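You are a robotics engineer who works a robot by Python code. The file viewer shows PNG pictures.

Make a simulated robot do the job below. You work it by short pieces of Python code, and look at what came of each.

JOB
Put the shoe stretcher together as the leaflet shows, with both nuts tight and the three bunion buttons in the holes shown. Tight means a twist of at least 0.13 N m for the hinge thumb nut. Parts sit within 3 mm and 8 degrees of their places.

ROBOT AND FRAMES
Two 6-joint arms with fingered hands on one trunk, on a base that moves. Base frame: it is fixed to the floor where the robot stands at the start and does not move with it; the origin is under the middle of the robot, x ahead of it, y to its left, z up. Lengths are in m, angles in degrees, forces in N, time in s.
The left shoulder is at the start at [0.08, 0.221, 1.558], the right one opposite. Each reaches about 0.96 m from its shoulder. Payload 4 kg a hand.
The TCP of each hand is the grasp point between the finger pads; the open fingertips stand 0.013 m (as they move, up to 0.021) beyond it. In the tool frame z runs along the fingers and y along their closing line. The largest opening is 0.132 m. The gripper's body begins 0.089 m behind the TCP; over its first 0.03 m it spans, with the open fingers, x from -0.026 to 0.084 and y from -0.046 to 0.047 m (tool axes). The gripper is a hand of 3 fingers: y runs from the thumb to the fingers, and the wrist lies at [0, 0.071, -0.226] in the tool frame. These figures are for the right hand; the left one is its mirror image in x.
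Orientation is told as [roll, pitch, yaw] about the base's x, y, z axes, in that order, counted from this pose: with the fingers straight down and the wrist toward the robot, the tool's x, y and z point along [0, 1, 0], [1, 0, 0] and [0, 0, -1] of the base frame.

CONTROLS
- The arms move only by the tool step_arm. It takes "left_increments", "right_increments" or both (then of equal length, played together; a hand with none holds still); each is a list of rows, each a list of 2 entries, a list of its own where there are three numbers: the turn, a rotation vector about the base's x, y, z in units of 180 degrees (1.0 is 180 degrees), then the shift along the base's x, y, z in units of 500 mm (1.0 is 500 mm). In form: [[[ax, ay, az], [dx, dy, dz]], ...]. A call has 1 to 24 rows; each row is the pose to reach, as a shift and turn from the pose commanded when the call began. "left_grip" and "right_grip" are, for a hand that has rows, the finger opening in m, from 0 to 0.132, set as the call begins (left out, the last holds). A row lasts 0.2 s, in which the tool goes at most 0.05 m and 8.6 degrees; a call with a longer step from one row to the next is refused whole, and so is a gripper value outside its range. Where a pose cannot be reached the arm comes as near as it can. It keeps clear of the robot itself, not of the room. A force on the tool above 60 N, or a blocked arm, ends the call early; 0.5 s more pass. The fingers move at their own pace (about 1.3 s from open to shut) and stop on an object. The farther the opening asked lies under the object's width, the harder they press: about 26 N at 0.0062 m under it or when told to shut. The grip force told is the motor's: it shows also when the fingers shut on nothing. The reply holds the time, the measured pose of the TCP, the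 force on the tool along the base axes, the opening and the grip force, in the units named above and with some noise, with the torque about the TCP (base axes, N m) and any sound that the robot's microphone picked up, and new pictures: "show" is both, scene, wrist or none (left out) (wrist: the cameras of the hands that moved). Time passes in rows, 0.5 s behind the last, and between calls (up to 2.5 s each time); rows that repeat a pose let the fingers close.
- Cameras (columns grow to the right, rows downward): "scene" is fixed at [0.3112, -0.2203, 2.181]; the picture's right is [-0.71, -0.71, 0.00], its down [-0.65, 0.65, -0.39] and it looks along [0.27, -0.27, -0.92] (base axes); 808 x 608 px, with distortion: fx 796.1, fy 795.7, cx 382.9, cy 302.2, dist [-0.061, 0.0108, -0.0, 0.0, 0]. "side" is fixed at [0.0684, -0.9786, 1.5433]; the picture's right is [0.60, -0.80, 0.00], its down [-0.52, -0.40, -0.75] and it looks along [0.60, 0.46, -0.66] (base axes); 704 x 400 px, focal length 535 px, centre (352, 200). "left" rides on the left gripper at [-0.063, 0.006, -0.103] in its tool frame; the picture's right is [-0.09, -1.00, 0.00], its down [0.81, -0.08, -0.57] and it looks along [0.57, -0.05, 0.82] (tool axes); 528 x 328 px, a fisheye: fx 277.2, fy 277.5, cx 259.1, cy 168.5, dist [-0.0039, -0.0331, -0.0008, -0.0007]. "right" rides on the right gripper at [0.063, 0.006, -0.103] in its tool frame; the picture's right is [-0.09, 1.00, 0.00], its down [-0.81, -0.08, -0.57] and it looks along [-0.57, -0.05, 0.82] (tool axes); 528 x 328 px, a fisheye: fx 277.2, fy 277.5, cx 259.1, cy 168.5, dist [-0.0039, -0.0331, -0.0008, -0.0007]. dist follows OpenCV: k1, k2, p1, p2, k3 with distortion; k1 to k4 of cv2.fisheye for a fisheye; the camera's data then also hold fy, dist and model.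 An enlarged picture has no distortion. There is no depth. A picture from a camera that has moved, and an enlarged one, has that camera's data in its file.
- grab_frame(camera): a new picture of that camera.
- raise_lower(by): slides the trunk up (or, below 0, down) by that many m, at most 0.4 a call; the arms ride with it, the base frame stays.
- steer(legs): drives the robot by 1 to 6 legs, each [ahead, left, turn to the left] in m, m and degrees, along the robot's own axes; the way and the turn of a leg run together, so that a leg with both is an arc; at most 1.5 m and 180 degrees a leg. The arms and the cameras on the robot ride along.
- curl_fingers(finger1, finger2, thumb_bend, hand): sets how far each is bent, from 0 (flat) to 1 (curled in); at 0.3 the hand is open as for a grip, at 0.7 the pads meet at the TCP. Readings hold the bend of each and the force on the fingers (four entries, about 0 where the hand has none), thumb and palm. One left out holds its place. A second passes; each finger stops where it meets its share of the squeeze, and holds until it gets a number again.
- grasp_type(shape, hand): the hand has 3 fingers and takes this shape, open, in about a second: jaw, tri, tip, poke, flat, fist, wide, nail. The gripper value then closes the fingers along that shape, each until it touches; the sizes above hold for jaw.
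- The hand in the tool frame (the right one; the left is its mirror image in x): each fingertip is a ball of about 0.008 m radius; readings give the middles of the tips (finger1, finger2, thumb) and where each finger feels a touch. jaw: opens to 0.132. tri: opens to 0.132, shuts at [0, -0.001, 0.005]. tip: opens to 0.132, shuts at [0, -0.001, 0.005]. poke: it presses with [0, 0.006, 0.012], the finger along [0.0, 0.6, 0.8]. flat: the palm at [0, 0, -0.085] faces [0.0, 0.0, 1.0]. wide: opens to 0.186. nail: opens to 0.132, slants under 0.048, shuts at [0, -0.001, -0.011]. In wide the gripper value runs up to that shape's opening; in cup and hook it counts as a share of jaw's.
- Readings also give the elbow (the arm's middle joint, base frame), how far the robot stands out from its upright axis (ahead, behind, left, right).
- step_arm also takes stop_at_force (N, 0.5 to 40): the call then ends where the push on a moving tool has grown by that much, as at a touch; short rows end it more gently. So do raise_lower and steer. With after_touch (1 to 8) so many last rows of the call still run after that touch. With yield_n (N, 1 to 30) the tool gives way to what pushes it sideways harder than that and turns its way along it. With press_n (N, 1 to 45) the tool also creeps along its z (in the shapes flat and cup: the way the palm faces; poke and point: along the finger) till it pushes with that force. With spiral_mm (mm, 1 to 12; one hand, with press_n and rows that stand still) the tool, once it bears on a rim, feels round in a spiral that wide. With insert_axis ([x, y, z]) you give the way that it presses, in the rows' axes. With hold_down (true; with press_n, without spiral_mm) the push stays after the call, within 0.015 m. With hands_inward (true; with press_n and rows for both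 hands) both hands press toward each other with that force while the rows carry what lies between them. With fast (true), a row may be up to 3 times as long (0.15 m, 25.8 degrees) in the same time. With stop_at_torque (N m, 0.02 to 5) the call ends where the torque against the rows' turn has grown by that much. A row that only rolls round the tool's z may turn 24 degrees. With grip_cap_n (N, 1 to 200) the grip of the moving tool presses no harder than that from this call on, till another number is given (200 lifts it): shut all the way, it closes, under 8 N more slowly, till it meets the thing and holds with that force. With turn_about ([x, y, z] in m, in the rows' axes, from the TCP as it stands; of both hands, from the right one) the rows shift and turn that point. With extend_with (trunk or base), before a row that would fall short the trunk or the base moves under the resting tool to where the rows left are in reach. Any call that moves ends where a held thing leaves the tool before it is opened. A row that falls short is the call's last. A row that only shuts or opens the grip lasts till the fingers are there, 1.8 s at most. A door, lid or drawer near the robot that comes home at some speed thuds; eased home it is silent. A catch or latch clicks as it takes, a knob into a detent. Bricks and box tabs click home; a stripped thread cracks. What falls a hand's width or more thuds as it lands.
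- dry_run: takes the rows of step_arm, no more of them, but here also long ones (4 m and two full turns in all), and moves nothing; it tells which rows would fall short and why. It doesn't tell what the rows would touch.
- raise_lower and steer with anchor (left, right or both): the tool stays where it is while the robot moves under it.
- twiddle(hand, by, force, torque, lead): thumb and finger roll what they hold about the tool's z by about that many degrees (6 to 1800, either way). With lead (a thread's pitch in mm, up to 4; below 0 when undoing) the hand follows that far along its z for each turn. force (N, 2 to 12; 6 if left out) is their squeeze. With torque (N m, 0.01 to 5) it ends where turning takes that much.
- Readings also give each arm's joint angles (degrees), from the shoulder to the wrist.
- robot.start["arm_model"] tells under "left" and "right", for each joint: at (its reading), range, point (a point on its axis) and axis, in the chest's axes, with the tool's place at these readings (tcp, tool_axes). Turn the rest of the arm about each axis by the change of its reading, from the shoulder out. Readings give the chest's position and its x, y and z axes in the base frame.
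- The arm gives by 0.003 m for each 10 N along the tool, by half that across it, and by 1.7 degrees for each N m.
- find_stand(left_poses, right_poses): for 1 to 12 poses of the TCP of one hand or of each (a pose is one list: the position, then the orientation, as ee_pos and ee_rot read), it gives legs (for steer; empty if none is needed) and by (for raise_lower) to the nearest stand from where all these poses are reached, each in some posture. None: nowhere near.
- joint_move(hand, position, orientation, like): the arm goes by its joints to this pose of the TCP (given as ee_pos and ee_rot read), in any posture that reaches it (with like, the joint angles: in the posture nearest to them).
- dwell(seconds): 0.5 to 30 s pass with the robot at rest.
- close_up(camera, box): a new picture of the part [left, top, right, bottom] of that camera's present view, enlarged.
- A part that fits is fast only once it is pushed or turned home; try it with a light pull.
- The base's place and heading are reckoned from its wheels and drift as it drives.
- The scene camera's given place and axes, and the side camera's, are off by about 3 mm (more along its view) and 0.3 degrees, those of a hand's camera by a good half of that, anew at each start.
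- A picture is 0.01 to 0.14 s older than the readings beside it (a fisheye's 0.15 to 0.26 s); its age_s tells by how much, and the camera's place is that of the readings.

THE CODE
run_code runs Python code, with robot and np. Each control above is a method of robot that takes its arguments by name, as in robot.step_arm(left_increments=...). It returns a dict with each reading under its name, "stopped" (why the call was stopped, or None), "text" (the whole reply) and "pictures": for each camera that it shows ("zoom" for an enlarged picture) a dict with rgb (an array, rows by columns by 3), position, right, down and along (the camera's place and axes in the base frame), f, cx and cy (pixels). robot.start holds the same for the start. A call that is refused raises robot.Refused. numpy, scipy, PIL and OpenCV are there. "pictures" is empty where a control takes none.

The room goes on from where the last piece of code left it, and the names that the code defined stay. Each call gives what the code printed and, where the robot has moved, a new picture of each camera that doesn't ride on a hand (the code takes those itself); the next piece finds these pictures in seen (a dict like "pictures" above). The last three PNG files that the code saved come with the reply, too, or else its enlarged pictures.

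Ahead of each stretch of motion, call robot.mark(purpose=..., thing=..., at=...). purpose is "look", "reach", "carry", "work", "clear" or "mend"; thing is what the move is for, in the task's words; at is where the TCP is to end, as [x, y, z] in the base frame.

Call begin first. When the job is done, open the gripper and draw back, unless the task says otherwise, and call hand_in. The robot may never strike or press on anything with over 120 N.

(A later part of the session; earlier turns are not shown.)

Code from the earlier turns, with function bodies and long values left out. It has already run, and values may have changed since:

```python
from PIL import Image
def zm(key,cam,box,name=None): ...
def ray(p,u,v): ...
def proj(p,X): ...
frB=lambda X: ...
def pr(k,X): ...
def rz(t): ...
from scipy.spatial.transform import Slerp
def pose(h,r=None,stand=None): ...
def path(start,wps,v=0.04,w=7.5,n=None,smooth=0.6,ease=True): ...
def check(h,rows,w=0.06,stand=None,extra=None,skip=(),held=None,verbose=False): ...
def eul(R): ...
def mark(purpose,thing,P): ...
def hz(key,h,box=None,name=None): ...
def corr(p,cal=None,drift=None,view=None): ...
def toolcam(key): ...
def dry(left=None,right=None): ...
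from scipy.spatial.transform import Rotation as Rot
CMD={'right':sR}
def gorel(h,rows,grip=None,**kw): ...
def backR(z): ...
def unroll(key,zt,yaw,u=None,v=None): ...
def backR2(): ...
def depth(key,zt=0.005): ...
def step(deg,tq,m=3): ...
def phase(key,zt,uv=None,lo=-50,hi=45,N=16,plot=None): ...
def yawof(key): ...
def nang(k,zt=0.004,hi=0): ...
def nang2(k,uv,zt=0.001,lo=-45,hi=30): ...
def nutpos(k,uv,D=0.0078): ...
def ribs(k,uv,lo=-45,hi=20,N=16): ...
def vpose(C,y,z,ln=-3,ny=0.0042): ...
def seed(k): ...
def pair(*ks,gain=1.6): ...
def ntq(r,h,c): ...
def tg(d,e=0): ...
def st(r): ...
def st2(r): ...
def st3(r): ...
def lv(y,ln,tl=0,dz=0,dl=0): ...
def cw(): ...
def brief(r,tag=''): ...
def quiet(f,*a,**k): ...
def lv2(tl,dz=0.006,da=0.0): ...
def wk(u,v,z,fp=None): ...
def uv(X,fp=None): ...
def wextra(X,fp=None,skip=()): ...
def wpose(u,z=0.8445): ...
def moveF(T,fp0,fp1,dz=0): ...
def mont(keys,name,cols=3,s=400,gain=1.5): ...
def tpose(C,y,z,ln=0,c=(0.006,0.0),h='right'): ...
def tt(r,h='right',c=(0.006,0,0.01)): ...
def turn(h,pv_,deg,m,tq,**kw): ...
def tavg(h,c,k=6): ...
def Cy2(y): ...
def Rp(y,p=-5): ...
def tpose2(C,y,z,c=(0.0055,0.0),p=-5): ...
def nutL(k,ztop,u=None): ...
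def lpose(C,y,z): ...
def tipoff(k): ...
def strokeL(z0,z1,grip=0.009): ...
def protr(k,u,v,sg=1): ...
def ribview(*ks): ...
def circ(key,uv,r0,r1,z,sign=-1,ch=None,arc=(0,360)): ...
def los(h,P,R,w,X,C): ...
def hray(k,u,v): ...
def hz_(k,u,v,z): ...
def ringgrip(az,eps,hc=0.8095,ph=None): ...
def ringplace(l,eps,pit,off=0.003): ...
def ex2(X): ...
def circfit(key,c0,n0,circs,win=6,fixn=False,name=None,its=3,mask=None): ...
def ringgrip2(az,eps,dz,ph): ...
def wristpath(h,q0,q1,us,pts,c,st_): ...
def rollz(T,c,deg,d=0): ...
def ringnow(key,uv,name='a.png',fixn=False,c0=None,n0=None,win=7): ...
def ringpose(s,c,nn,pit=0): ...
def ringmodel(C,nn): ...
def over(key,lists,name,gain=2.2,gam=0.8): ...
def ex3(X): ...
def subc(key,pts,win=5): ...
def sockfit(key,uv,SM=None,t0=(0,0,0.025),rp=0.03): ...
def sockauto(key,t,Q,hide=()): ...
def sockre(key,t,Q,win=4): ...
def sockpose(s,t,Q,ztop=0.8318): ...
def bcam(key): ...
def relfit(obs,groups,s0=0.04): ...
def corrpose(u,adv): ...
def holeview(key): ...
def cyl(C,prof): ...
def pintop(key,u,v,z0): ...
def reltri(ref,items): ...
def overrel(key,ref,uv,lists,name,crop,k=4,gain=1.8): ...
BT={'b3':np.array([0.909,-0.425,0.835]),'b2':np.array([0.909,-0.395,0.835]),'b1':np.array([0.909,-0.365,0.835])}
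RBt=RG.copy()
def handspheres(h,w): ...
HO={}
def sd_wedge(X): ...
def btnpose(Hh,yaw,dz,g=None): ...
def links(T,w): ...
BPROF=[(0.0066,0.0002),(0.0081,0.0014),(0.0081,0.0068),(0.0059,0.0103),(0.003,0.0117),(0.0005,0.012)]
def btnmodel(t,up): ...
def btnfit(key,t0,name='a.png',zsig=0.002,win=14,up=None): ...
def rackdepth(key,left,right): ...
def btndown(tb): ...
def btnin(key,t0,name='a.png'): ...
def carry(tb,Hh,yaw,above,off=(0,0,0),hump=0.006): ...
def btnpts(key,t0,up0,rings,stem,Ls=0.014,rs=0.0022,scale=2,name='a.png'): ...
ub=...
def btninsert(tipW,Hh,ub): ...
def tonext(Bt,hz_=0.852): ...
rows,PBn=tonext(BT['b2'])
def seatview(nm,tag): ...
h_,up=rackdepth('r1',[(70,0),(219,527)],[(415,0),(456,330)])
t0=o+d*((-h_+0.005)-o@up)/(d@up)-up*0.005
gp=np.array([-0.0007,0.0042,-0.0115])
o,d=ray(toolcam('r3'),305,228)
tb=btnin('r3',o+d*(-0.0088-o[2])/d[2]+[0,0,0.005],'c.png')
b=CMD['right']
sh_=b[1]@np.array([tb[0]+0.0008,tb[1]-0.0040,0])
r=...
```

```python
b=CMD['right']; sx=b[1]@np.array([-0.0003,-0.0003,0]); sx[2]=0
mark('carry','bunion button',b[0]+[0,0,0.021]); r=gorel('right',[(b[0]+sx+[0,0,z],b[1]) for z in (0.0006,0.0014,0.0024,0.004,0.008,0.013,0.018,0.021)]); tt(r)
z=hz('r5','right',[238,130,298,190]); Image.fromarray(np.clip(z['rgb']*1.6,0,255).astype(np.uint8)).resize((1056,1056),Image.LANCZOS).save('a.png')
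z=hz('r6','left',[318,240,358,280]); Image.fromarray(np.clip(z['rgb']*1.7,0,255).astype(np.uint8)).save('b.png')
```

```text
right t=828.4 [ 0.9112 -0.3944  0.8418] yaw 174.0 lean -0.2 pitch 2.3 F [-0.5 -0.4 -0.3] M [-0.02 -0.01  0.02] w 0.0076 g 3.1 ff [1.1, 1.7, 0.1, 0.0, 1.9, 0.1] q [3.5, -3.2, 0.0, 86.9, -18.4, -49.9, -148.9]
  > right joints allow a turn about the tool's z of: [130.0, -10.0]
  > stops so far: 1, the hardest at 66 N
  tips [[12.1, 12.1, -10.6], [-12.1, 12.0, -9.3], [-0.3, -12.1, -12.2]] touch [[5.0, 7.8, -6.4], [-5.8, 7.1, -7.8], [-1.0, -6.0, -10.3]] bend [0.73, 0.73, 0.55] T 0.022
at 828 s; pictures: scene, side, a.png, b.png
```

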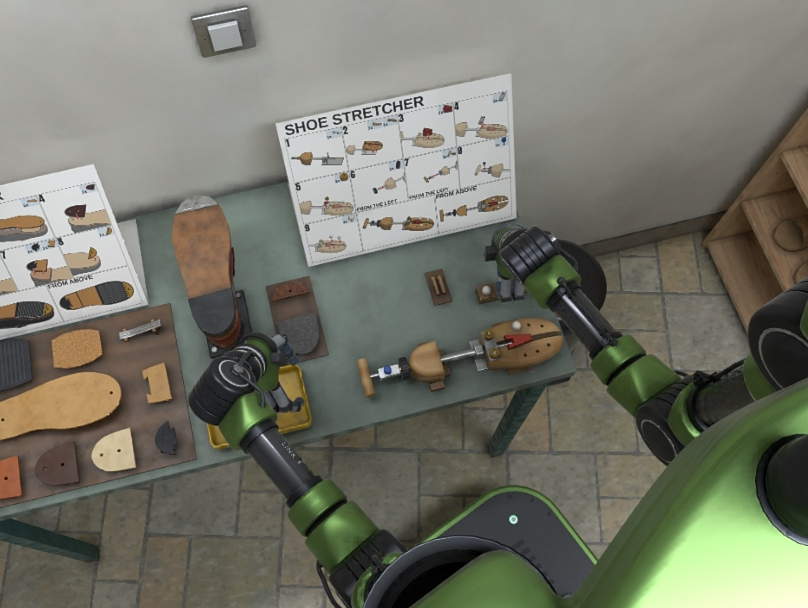

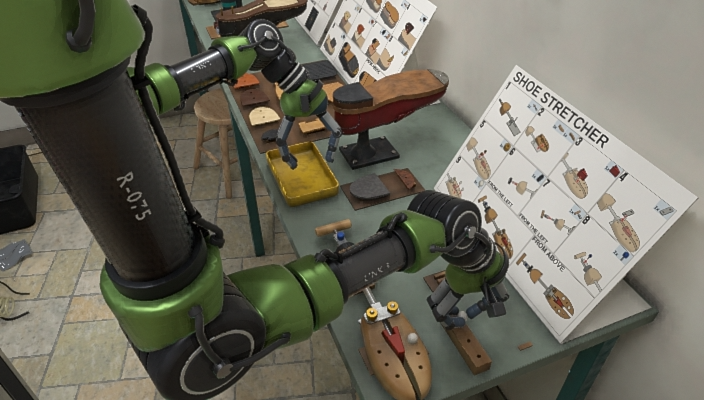

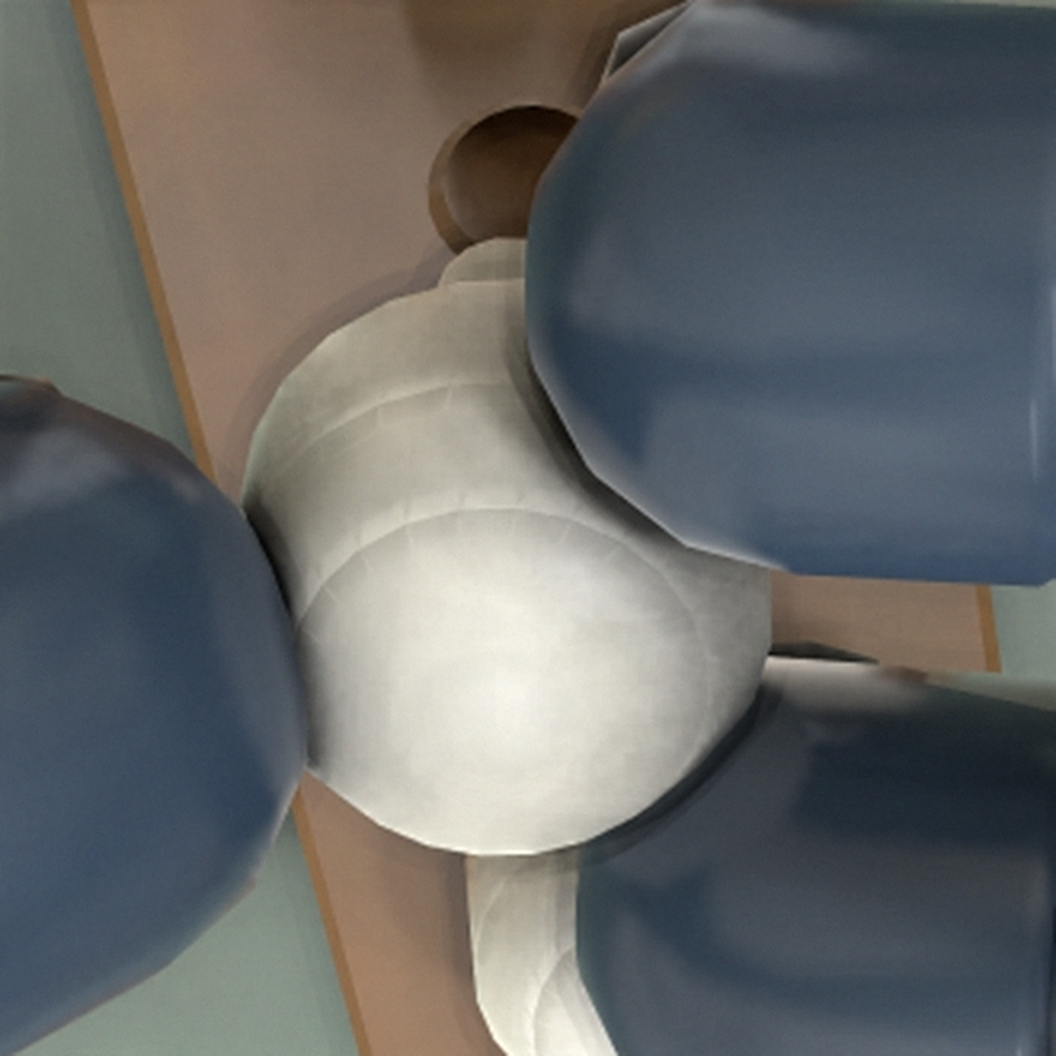

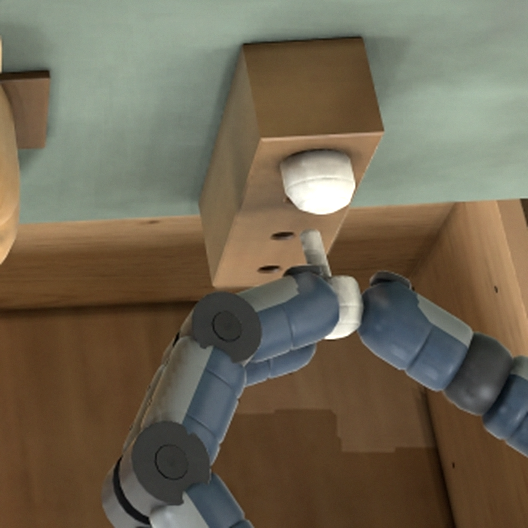

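```python
tb,ub=btnpts('r5',np.array([-0.0005,0.0032,-0.0035]),ub,{3:[(305,605),(365,547),(430,517),(500,508),(570,520),(645,562),(700,640)],2:[(320,437),(380,403),(440,387),(490,383)],'sil':[(252,440),(285,380),(335,333),(400,300),(480,281),(770,620),(745,715),(690,778),(620,828),(540,854),(470,853),(390,828),(320,778)]},[(441,280),(452,260),(475,245),(505,238)])
def carry2(tipb,ub,Hh,yaw,above,wps,off=(0,0,0),untilt=0.85):
    CMD['right']=pose('right'); b=CMD['right']; R1=rz(yaw-np.degrees(np.arctan2(b[1][1,1],b[1][0,1])))@b[1]; R1=Rot.from_rotvec(np.cross(R1@ub,[0,0,1.])*untilt).as_matrix()@R1
    X0=b[0]+b[1]@tipb; X1=Hh+[0,0,above]+np.array(off); sl=Slerp([0,1],Rot.from_matrix([b[1],R1])); W=[]
    for u,z in wps: X=X0+(X1-X0)*u; X[2]=z; W.append((X,sl(min(1,u*1.05)).as_matrix()))
    pr_=path((X0,b[1]),W+[(X1,R1)],v=0.028,w=7.5,smooth=0.45); return [(X-Rr@tipb,Rr) for X,Rr in pr_]
def placedclear(rows,tipb,w,placed):
    out=[]
    for T in rows:
        L=np.vstack([links(T,w),np.r_[T[0]+T[1]@tipb,0.0022]]); d=[(sd_wedge(L[:,:3])-L[:,3]).min()]+[(np.linalg.norm(L[:,:3]-(HO[k]+[0,0,0.004]),axis=1)-L[:,3]-0.0088).min() for k in placed]; out.append(round(min(d)*1000,1))
    return out
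tipb=tb-ub*0.014
rows=carry2(tipb,ub,HO['B2'],131,0.005,[(0.12,0.842),(0.55,0.850),(0.92,0.850)],(0,0,0)); check('right',rows,0.008,extra=ex3,skip=('rack','w_wedge'))
print([round(float((T[0]+T[1]@tipb)[2]),4) for T in rows],placedclear(rows,tipb,0.008,['A1']),eul(rows[-1][1]))
if dry(right=rows) and min(placedclear(rows,tipb,0.008,['A1']))>3:
    mark('carry','bunion button',rows[-1][0]); r=gorel('right',rows); tt(r)
    z=hz('r7','right',[215,100,305,190],'a.png'); zm('r8','side',[368,340,408,376],'b.png'); z=hz('r9','left',[258,245,298,285]); Image.fromarray(np.clip(z['rgb']*1.7,0,255).astype(np.uint8)).resize((1056,1056),Image.LANCZOS).save('c.png')
```

```text
base [-0.9   3.15 -3.18] up tool [ 0.038 -0.028 -0.999] up bench deg [ 3.6 -2.6] tip [-1.43  3.55 10.81] res 4.1
right 8 rows; margin 28, min elbow 89, max dq 10, clearance (0.0135, 'w_half1', 22, 7) end q [-11. -18. 100. -41. -80. -93.]
[0.8377, 0.8441, 0.847, 0.8494, 0.85, 0.8491, 0.8423, 0.8357] [np.float64(35.6), np.float64(28.8), np.float64(20.6), np.float64(9.0), np.float64(9.9), np.float64(5.2), np.float64(12.7), np.float64(14.9)] yaw 131.0 lean 2.0 pitch 0.7
every row is in reach
right t=830.7 [ 0.7708 -0.4195  0.8479] yaw 131.2 lean 1.9 pitch 1.0 F [-0.1 -0.8 -0.8] M [-0.04 -0.01 -0.02] w 0.0068 g 0.3 ff [0.6, 1.1, 0.0, 0.0, 1.1, 0.0] q [-11.2, -18.0, 0.0, 100.7, -41.4, -80.0, -93.2]
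  > right joints allow a turn about the tool's z of: [60.0, -60.0]
  > stops so far: 1, the hardest at 66 N
  tips [[12.1, 12.1, -10.6], [-12.1, 12.0, -9.3], [0.4, -13.2, -10.6]] touch [[5.5, 6.8, -6.4], [-6.7, 7.2, -6.5], [-1.7, -5.1, -8.5]] bend [0.73, 0.72, 0.56] T -0.023
at 831 s; pictures: scene, side, a.png, b.png, c.png
```

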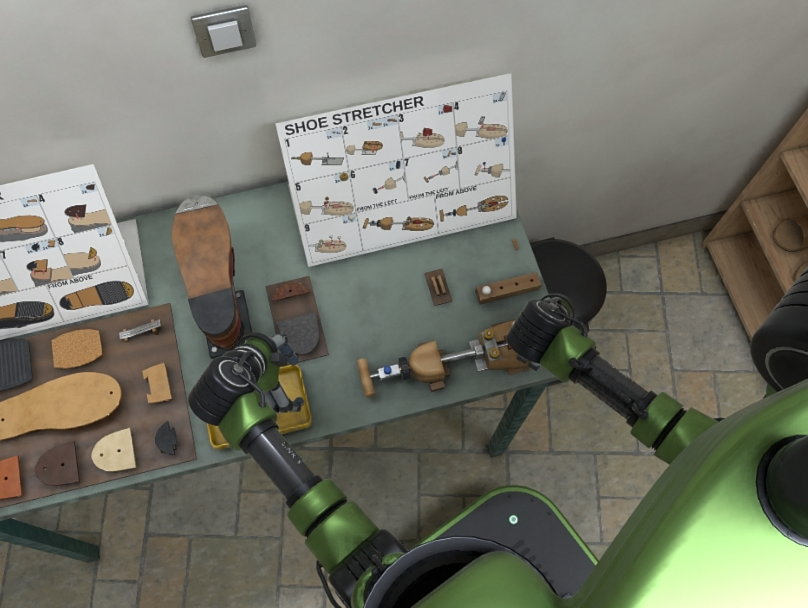

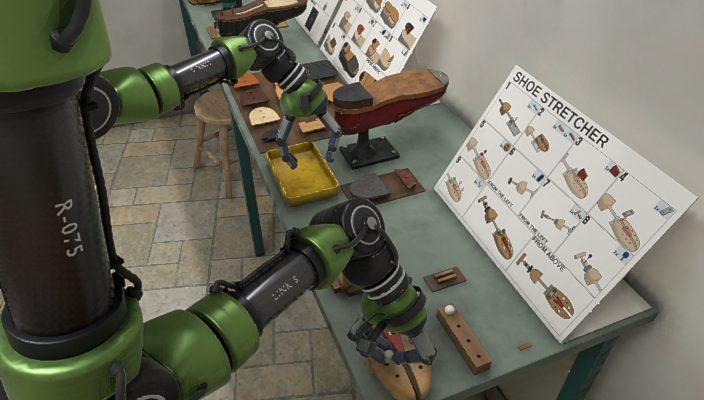

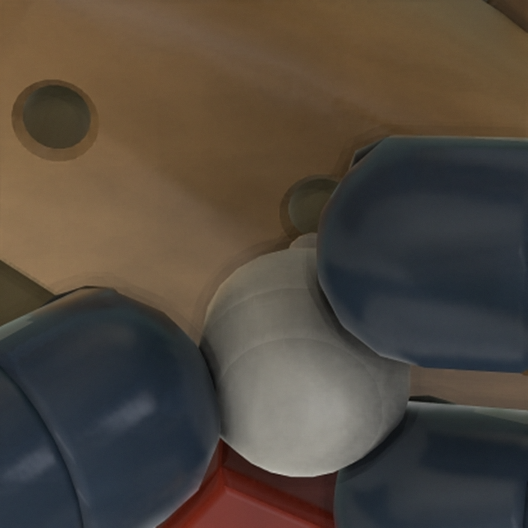

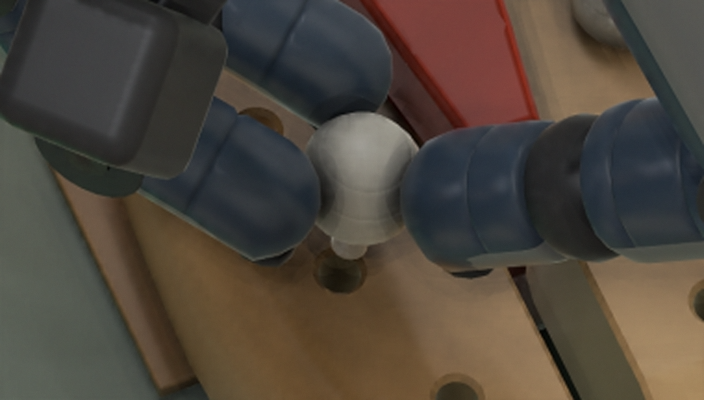

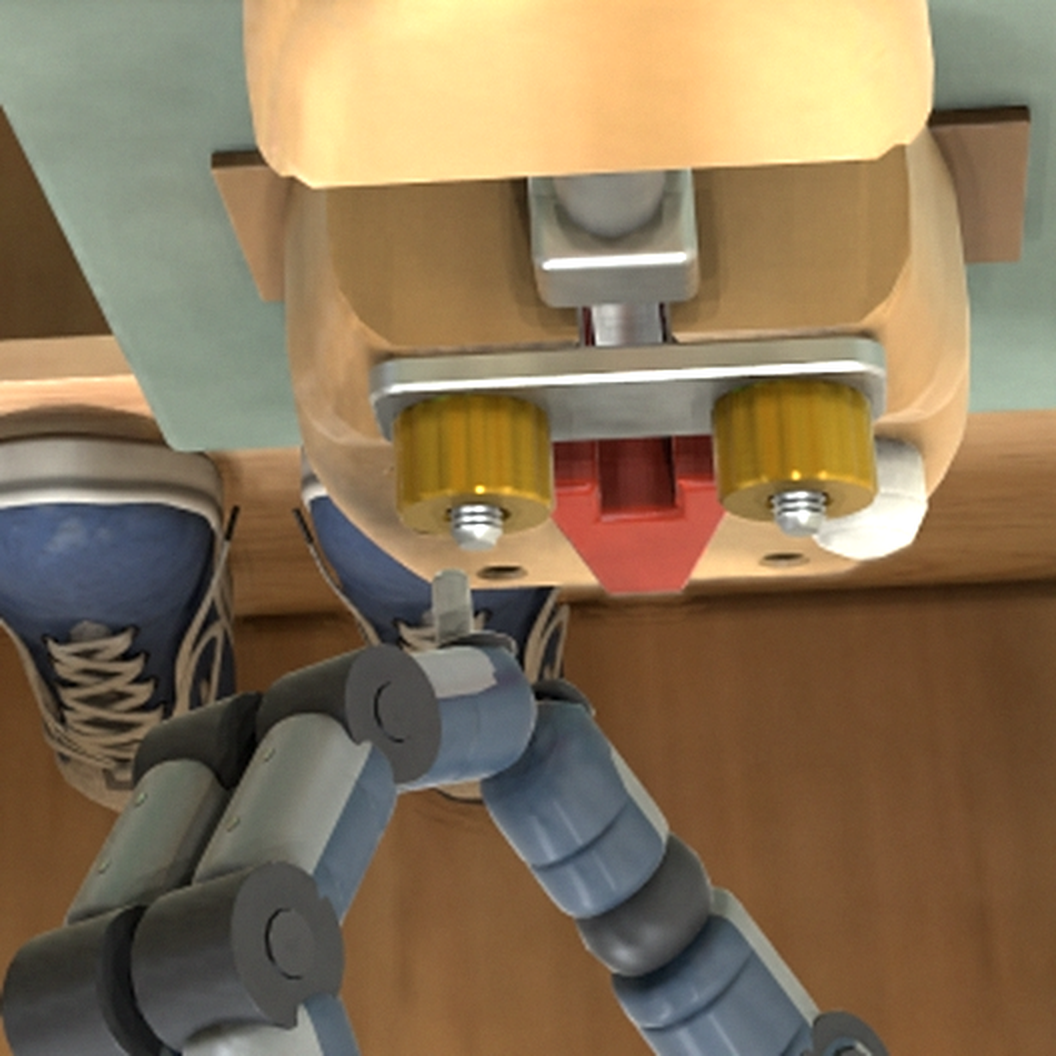

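```python
cL=bcam('r9'); hB2=proj(cL,HO['B2'][None])[0]-proj(cL,HO['B3'][None])[0]+np.array([503,572])/2; print(hB2*2)
tipW=reltri(HO['B2'],[('r8',(341,270),(348,247)),('r7',(320,211),(315,254)),('r9',hB2,(450/2,576/2))])
if np.abs((tipW-HO['B2'])[:2]).max()<0.003:
    r=btninsert(tipW,HO['B2'],ub)
z=hz('r10','right',[215,100,305,190],'a.png'); zm('r11','side',[368,340,408,376],'b.png')
```

```text
[440.1714 524.7584]
rel mm [ 0.79 -0.26  6.39] res mm [ 0.15 -0.5  -0.27 -0.32 -0.24 -0.12]
right t=833.1 [ 0.7702 -0.4211  0.8289] yaw 131.1 lean 2.1 pitch 0.9 F [ 0.4  1.1 -0.5] M [-0.01 -0.02  0.02] w 0.0065 g 0.7 ff [0.0, 1.5, 0.0, 0.0, 0.2, 0.0] q [-11.4, -17.6, 0.0, 97.3, -41.8, -77.9, -91.1]
STOPPED: stopped in row 9 (right hand): the force on the tool changed by as much as was asked; the commanded pose now lies on the row's line, as far along as the tool got
  > right joints allow a turn about the tool's z of: [70.0, -60.0]
  > stops so far: 1, the hardest at 66 N
  > stopped in row 9 (right hand): the force on the tool changed by as much as was asked; the commanded pose now lies on the row's line, as far along as the tool got
  tips [[12.1, 12.1, -10.6], [-11.6, 10.1, -10.4], [0.5, -11.8, -11.3]] touch [None, [-5.8, 7.2, -7.1], None] bend [0.73, 0.73, 0.56] T 0.023
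went down 17.7 of 20.4
at 833 s; pictures: scene, side, a.png, b.png
```

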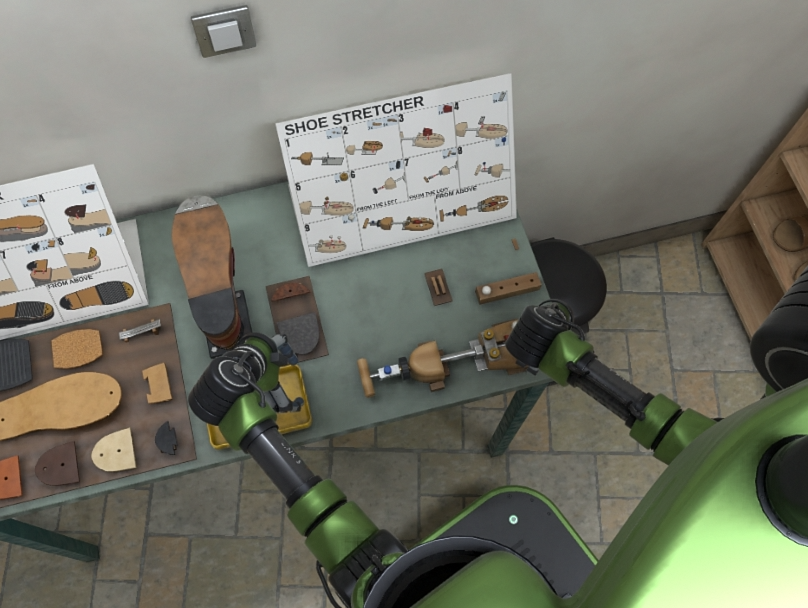

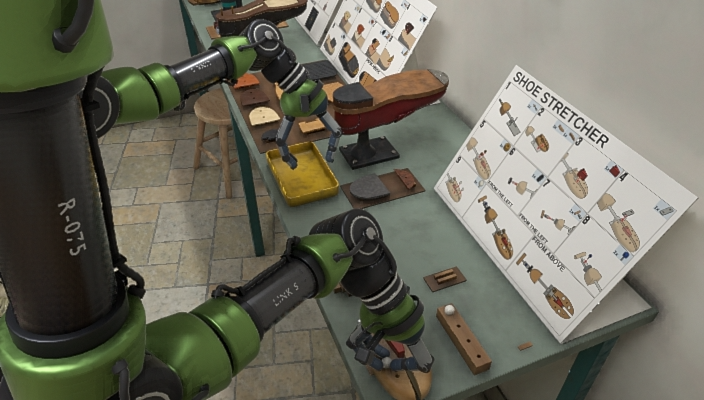

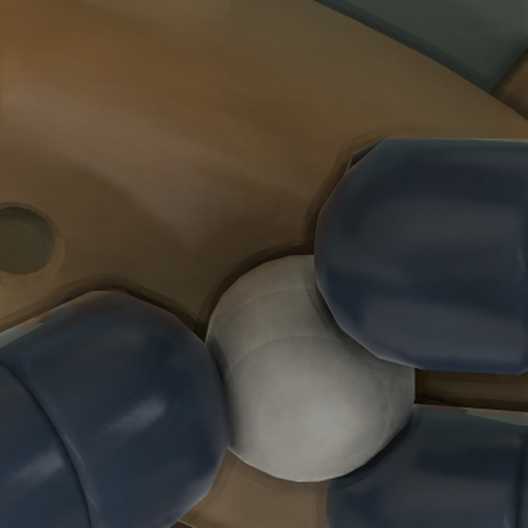

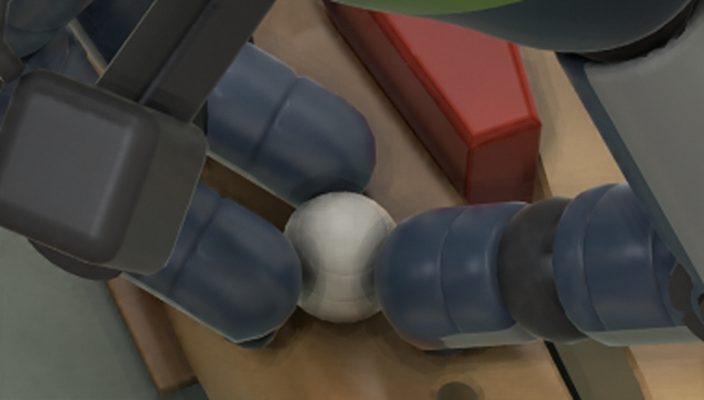

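```python
gp=np.array([-0.0007,0.0042,-0.0115])
def tonext2(Bt):
    b=CMD['right']; PBn=(Bt+[-0.0012,0.0022,0.008]-RBt@gp,RBt); sl=Slerp([0,1],Rot.from_matrix([b[1],RBt]))
    rows=[(b[0]+[0,0,0.0015],b[1]),(b[0]+[0,0,0.005],b[1])]; W=[]
    for u,z in ((0.02,0.849),(0.5,0.855),(0.92,0.844)): X=b[0]+(PBn[0]-b[0])*u; X[2]=z; W.append((X,sl(u).as_matrix()))
    return rows+path(rows[-1],W+[PBn],v=0.03,w=7.5,smooth=0.4),PBn
rows,PBn=tonext2(BT['b1']); check('right',rows[3:],0.017,extra=ex3,skip=('rack',)); print([round(float(T[0][2]),4) for T in rows],placedclear(rows,np.array([0,0,-0.02]),0.017,['A1']))
if dry(right=rows):
    mark('clear','bunion button',rows[3][0]); r=gorel('right',rows[:3],0.017)
    mark('reach','bunion button',PBn[0]); r=gorel('right',rows[3:]); tt(r)
    hz('t1','right',[215,85,335,205],'a.png'); Image.fromarray(seatview('B2','s2')).save('b.png')
```

```text
right 7 rows; margin 29, min elbow 82, max dq 8, clearance (0.0115, 'w_wedge', 22, 0) end q [  -1.   -0.   82.  -22.  -50. -143.]
[0.8304, 0.8339, 0.8447, 0.851, 0.8531, 0.8539, 0.8505, 0.8459, 0.8381, 0.8313] [np.float64(12.3), np.float64(12.5), np.float64(12.2), np.float64(12.3), np.float64(14.9), np.float64(14.8), np.float64(18.4), np.float64(27.4), np.float64(33.8), np.float64(37.5)]
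every row is in reach
right t=834.1 [ 0.7756 -0.4176  0.8443] yaw 133.0 lean 2.0 pitch 0.8 F [0.3 0.5 0.4] M [-0.01 -0.03 -0.01] w 0.0168 g 0.1 ff [0.2, 0.1, 0.1, 0.0, 0.0, 0.0] q [-11.2, -17.6, 0.0, 100.0, -41.3, -78.5, -94.5]
  > right joints allow a turn about the tool's z of: [60.0, -60.0]
  > stops so far: 1, the hardest at 66 N
right t=836.0 [ 0.9116 -0.3636  0.8327] yaw 174.0 lean -0.4 pitch 2.7 F [-0.6 -0.4 -0.6] M [ 0.01  0.03 -0.01] w 0.0168 g 0.1 ff [0.1, 0.1, 0.0, 0.1, 0.0, 0.0] q [-1.0, -1.1, 0.0, 83.3, -21.5, -50.1, -143.0]
  > right joints allow a turn about the tool's z of: [330.0, -10.0]
  > stops so far: 1, the hardest at 66 N
  tips [[12.8, 15.8, -10.5], [-11.1, 15.9, -11.6], [0.3, -17.6, -12.4]] touch [] bend [0.71, 0.71, 0.5] T -0.007
at 836 s; pictures: scene, side, a.png, b.png
```

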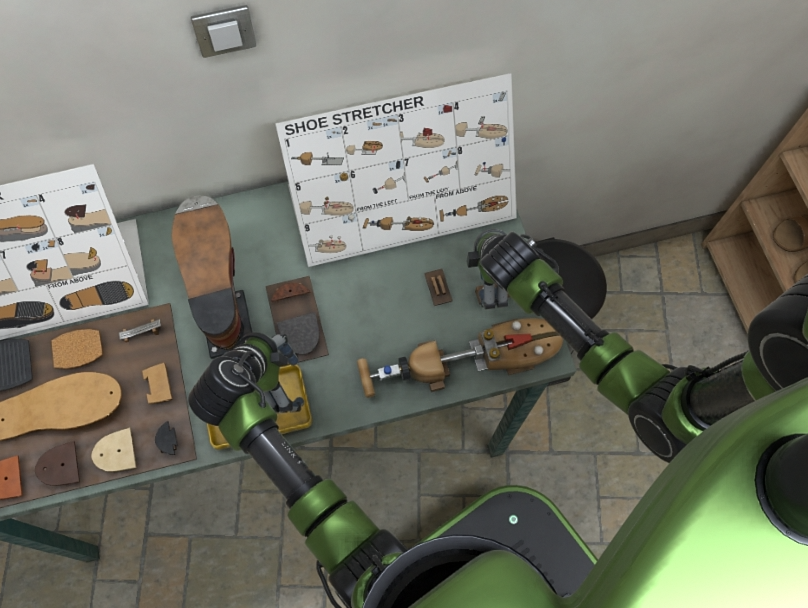

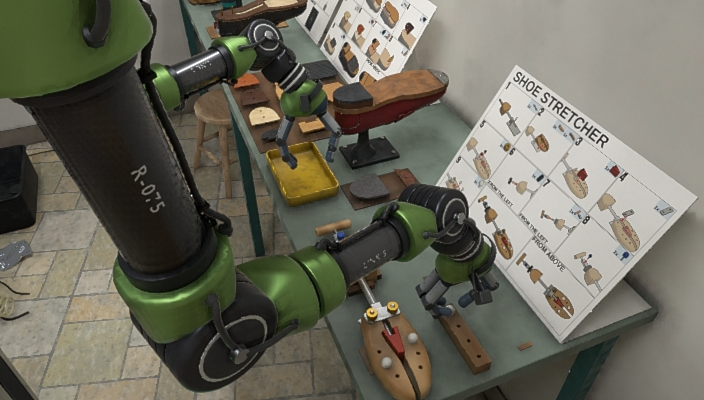

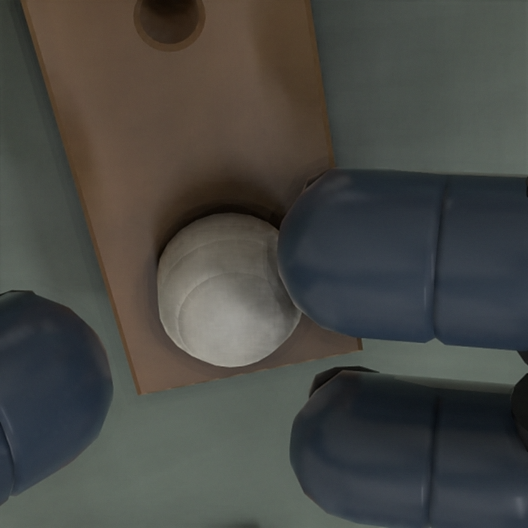

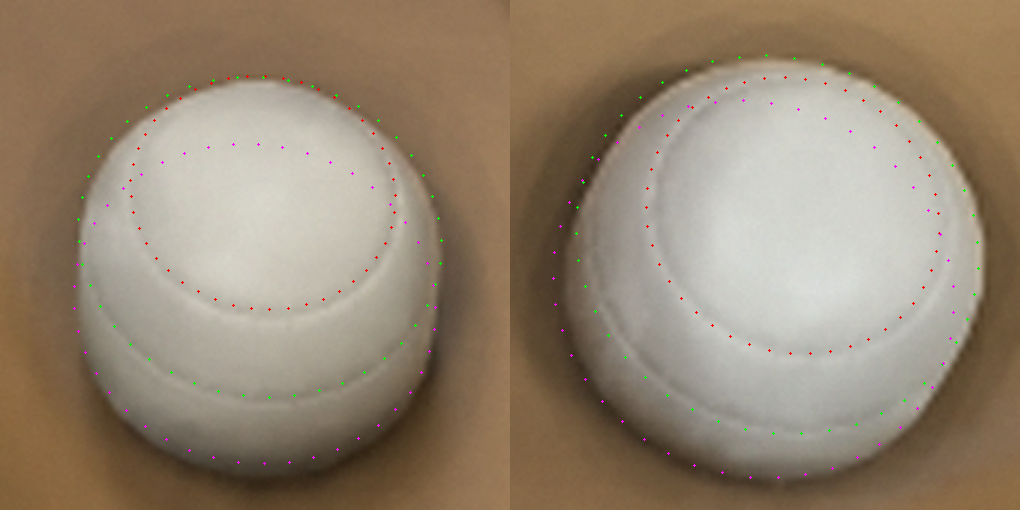

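```python
import inspect
h_,up=rackdepth('t1',[(21,0),(137,393)],[(311,0),(331,165)])
o,d=ray(toolcam('t1'),232,289); t0=o+d*((-h_+0.005)-o@up)/(d@up)-up*0.005
tb=btnfit('t1',t0,zsig=0.00005)
print(gp, tb)
P,R=pose('right'); print(P+R@tb)
```

```text
rack top 9.55 mm under the TCP -> hand z 0.8333528744056561 0.8326871336441716
t1 button base in tool [-2.12  3.96  9.76] res 0.64 n 47
[-0.0007  0.0042 -0.0115] [-0.0021  0.004   0.0098]
[ 0.9074 -0.3611  0.8231]
at 836 s; pictures: a.png
```

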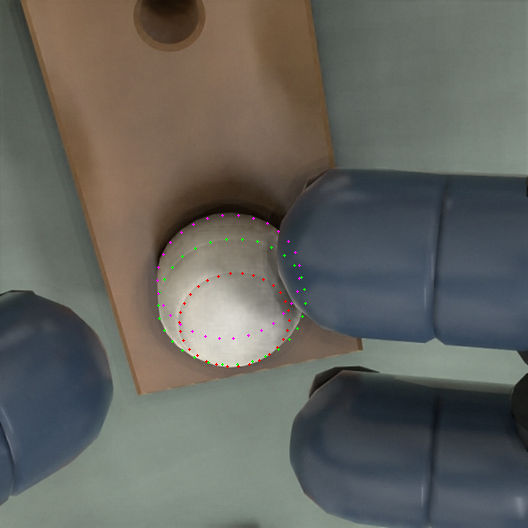

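```python
r=btndown(tb)
hz('t2','right',[215,125,305,215])
o,d=ray(toolcam('t2'),305,228); tb=btnin('t2',o+d*(-0.0088-o[2])/d[2]+[0,0,0.005])
```

```text
shift [ -0.6043   1.5325 -21.2493] down 0.013849346015663788
right t=837.7 [ 0.9118 -0.3641  0.82  ] yaw 173.9 lean -0.5 pitch 2.7 F [-0.1  0.5  0.7] M [ 0.   -0.02 -0.01] w 0.0169 g 0.1 ff [0.1, 0.0, 0.1, 0.0, 0.1, 0.0] q [-1.2, -0.7, 0.0, 80.7, -22.4, -48.2, -141.5]
STOPPED: stopped in row 6 (right hand): the force on the tool changed by as much as was asked; the commanded pose now lies on the row's line, as far along as the tool got
  > right joints allow a turn about the tool's z of: [330.0, -10.0]
  > stops so far: 1, the hardest at 66 N
  > stopped in row 6 (right hand): the force on the tool changed by as much as was asked; the commanded pose now lies on the row's line, as far along as the tool got
  tips [[12.8, 15.8, -10.5], [-11.1, 15.9, -11.6], [0.3, -17.6, -12.4]] touch [] bend [0.71, 0.71, 0.5] T -0.009
t2 button base in tool [-0.03  4.32 -3.8 ] res 0.77 n 51
at 838 s; pictures: scene, side, a.png
```

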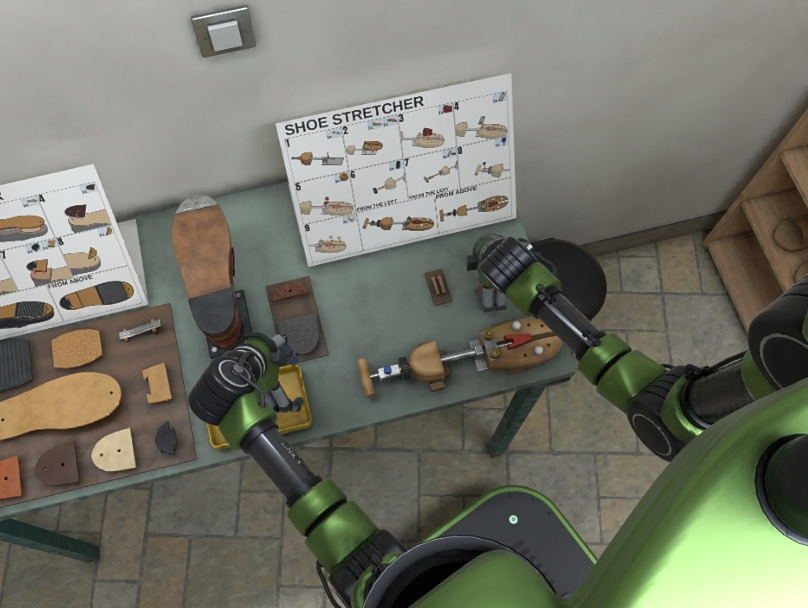

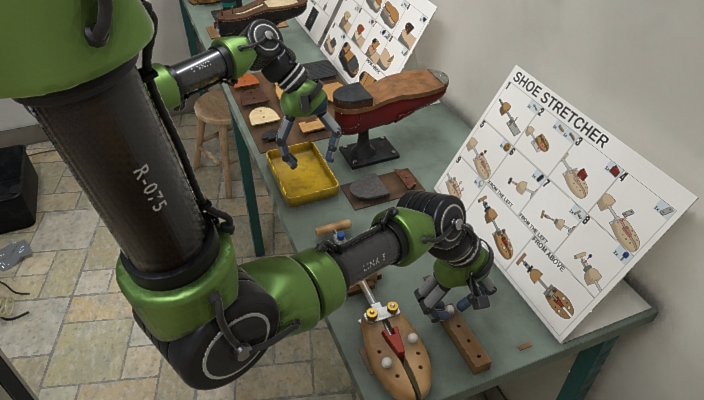

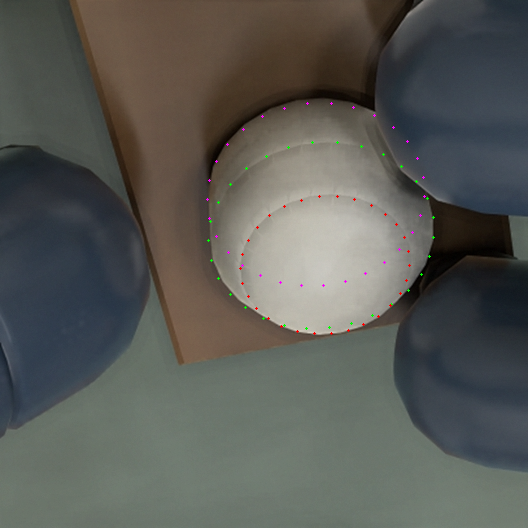

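```python
b=CMD['right']; sh_=b[1]@np.array([tb[0]+0.0008,tb[1]-0.0040,0]); sh_[2]=0.0005
rows=[(b[0]+sh_,b[1])]*5
mark('reach','bunion button',rows[-1][0])
r=gorel('right',rows,0.0065,grip_cap_n=5); tt(r)
hz('t3','right',[215,125,305,215])
o,d=ray(toolcam('t3'),305,228); tb=btnin('t3',o+d*(-0.0088-o[2])/d[2]+[0,0,0.005])
```

```text
right t=839.2 [ 0.9122 -0.3642  0.8202] yaw 173.9 lean -0.5 pitch 2.6 F [1.5 0.6 1. ] M [ 0.03 -0.04 -0.02] w 0.0097 g 5.0 ff [1.4, 0.9, 0.0, 0.0, 3.5, 0.0] q [-1.2, -0.7, 0.0, 80.7, -22.4, -48.1, -141.5]
  > right joints allow a turn about the tool's z of: [330.0, -10.0]
  > stops so far: 1, the hardest at 66 N
  tips [[11.3, 13.1, -10.9], [-12.7, 11.3, -11.7], [0.1, -13.5, -12.3]] touch [[6.4, 7.3, -8.8], [-6.5, 8.3, -10.5], [3.8, -10.3, -4.1]] bend [0.73, 0.73, 0.54] T -0.028
t3 button base in tool [-1.    3.51 -3.8 ] res 1.04 n 34
at 839 s; pictures: scene, side, a.png
```

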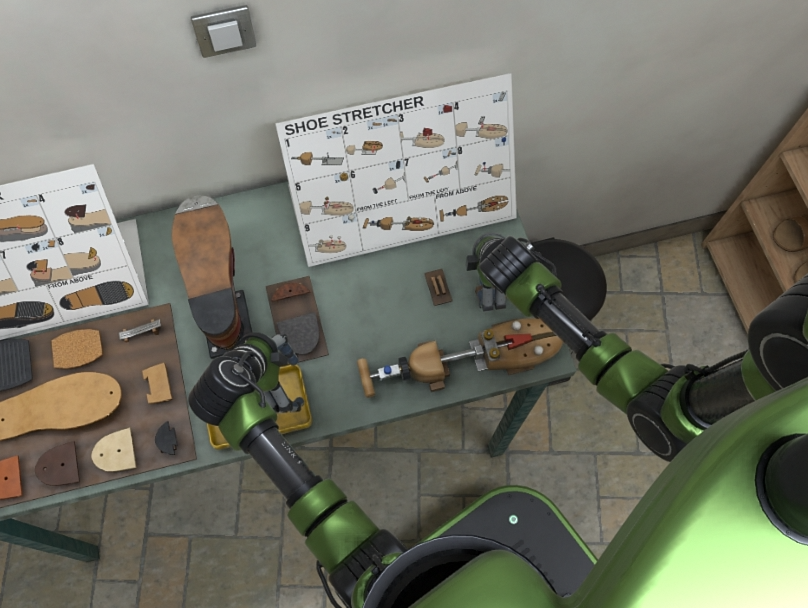

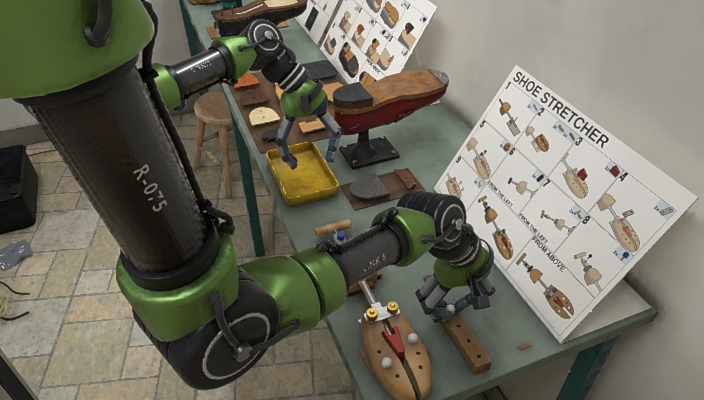

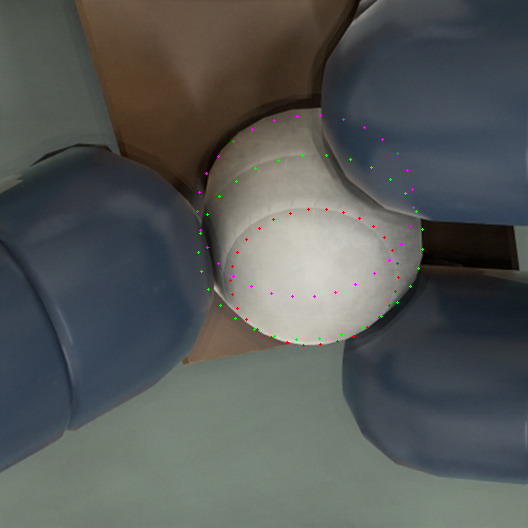

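```python
b=CMD['right']
rows=[(b[0]+[0,0,z],b[1]) for z in (0.0006,0.0014,0.0024,0.004,0.008,0.013,0.018,0.021)]
mark('carry','bunion button',rows[-1][0])
r=gorel('right',rows); tt(r)
z=hz('t4','right',[215,125,305,215])
Image.fromarray(np.clip(z['rgb']*1.5,0,255).astype(np.uint8)).resize((1056,1056),Image.LANCZOS).save('a.png')
zm('t4s','side',[420,270,500,350],'b.png')
```

```text
right t=841.2 [ 0.9114 -0.3637  0.8408] yaw 173.9 lean -0.5 pitch 2.6 F [-0.4  0.1  0. ] M [-0.01 -0.02  0.01] w 0.0082 g 5.1 ff [2.0, 1.3, 0.1, 0.0, 3.3, 0.0] q [-1.1, -1.6, 0.0, 85.2, -21.2, -51.5, -143.3]
  > right joints allow a turn about the tool's z of: [130.0, -10.0]
  > stops so far: 1, the hardest at 66 N
  tips [[11.9, 12.0, -10.8], [-12.2, 11.9, -10.9], [-0.1, -11.6, -12.9]] touch [[5.6, 8.1, -10.3], [-6.0, 8.6, -10.3], [0.0, -5.3, -11.1]] bend [0.73, 0.73, 0.55] T 0.013
at 841 s; pictures: scene, side, a.png, b.png
```

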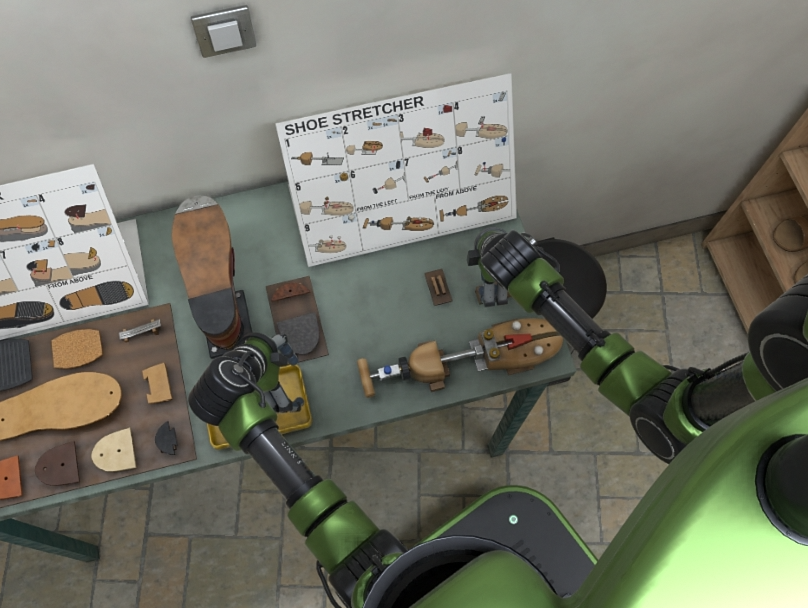

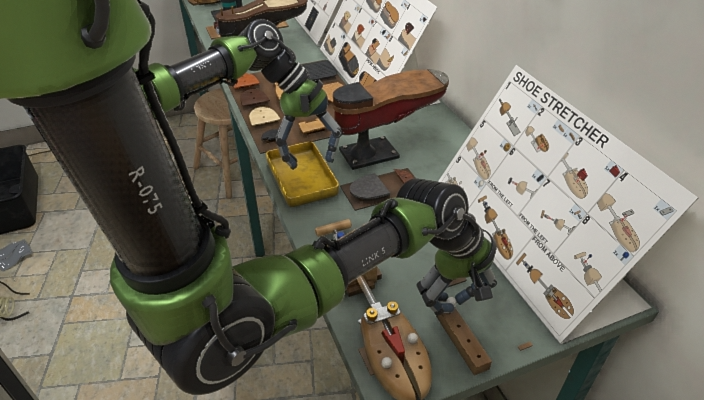

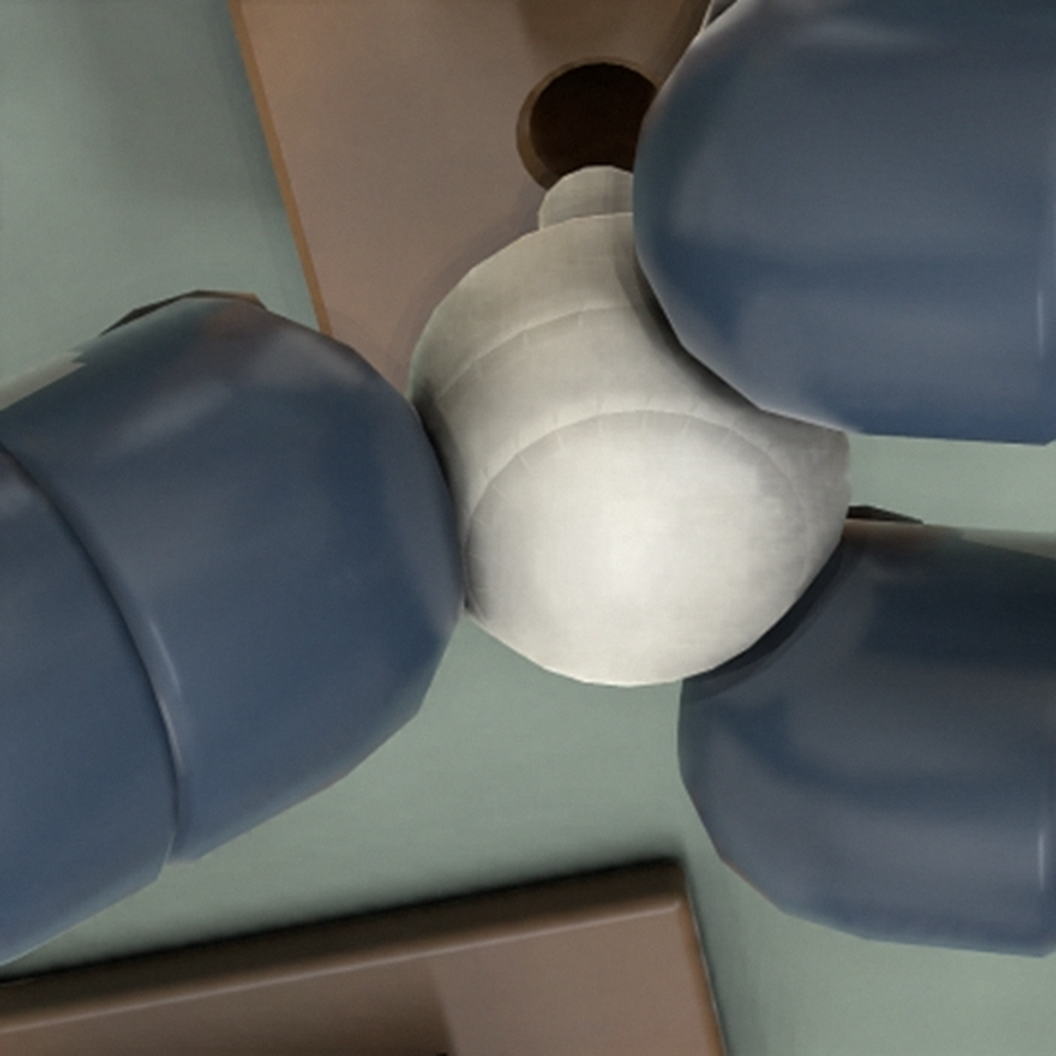

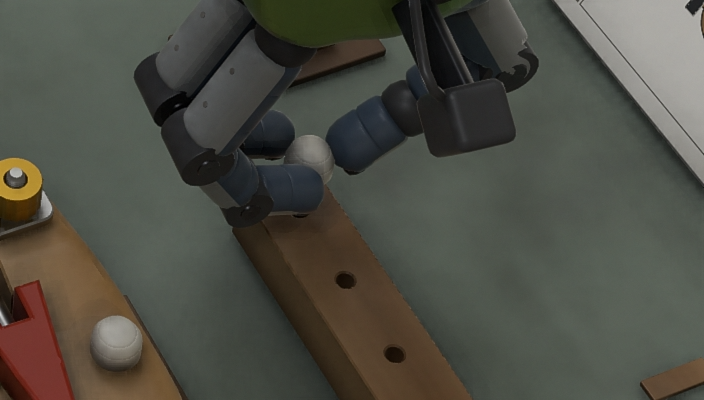

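```python
print(BPROF)
rings={'sil':[(413,370),(468,268),(535,231),(590,216),(850,470),(500,637),(552,672),(630,686),(700,672),(760,635)],
       2:[(445,392),(478,358),(530,327),(585,309)],
       3:[(468,540),(487,478),(540,432),(630,410),(700,420)]}
stem=[(539,212),(553,184),(580,169),(610,166)]
tb,ub=btnpts('t4',np.array([-0.0007,0.0035,-0.0033]),np.array([0.02,-0.04,-1.])/np.linalg.norm([0.02,-0.04,-1.]),rings,stem)
tipb=tb-ub*0.014
for yaw in (174,177):
    rows=carry2(tipb,ub,HO['A3'],yaw,0.005,[(0.12,0.842),(0.55,0.848),(0.9,0.845)])
    print(yaw,len(rows),rows[-1][0],eul(rows[-1][1]) if True else '')
    print(placedclear(rows,tipb,0.008,['A1','B2']))
```

```text
[(0.0066, 0.0002), (0.0081, 0.0014), (0.0081, 0.0068), (0.0059, 0.0103), (0.003, 0.0117), (0.0005, 0.012)]
base [-0.6   3.79 -3.89] up tool [-0.004  0.04  -0.999] up bench deg [ 0.3 -0. ] tip [-0.55  3.23 10.1 ] res 4.2
174 7 [ 0.8184 -0.4428  0.8458] yaw 174.0 lean -0.5 pitch 2.3
[np.float64(40.2), np.float64(32.3), np.float64(29.4), np.float64(20.9), np.float64(20.8), np.float64(17.4), np.float64(14.6)]
177 7 [ 0.8184 -0.4426  0.8458] yaw 177.0 lean -0.3 pitch 2.3
[np.float64(40.2), np.float64(32.4), np.float64(29.7), np.float64(20.9), np.float64(21.0), np.float64(17.2), np.float64(14.7)]
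at 841 s; pictures: a.png
```

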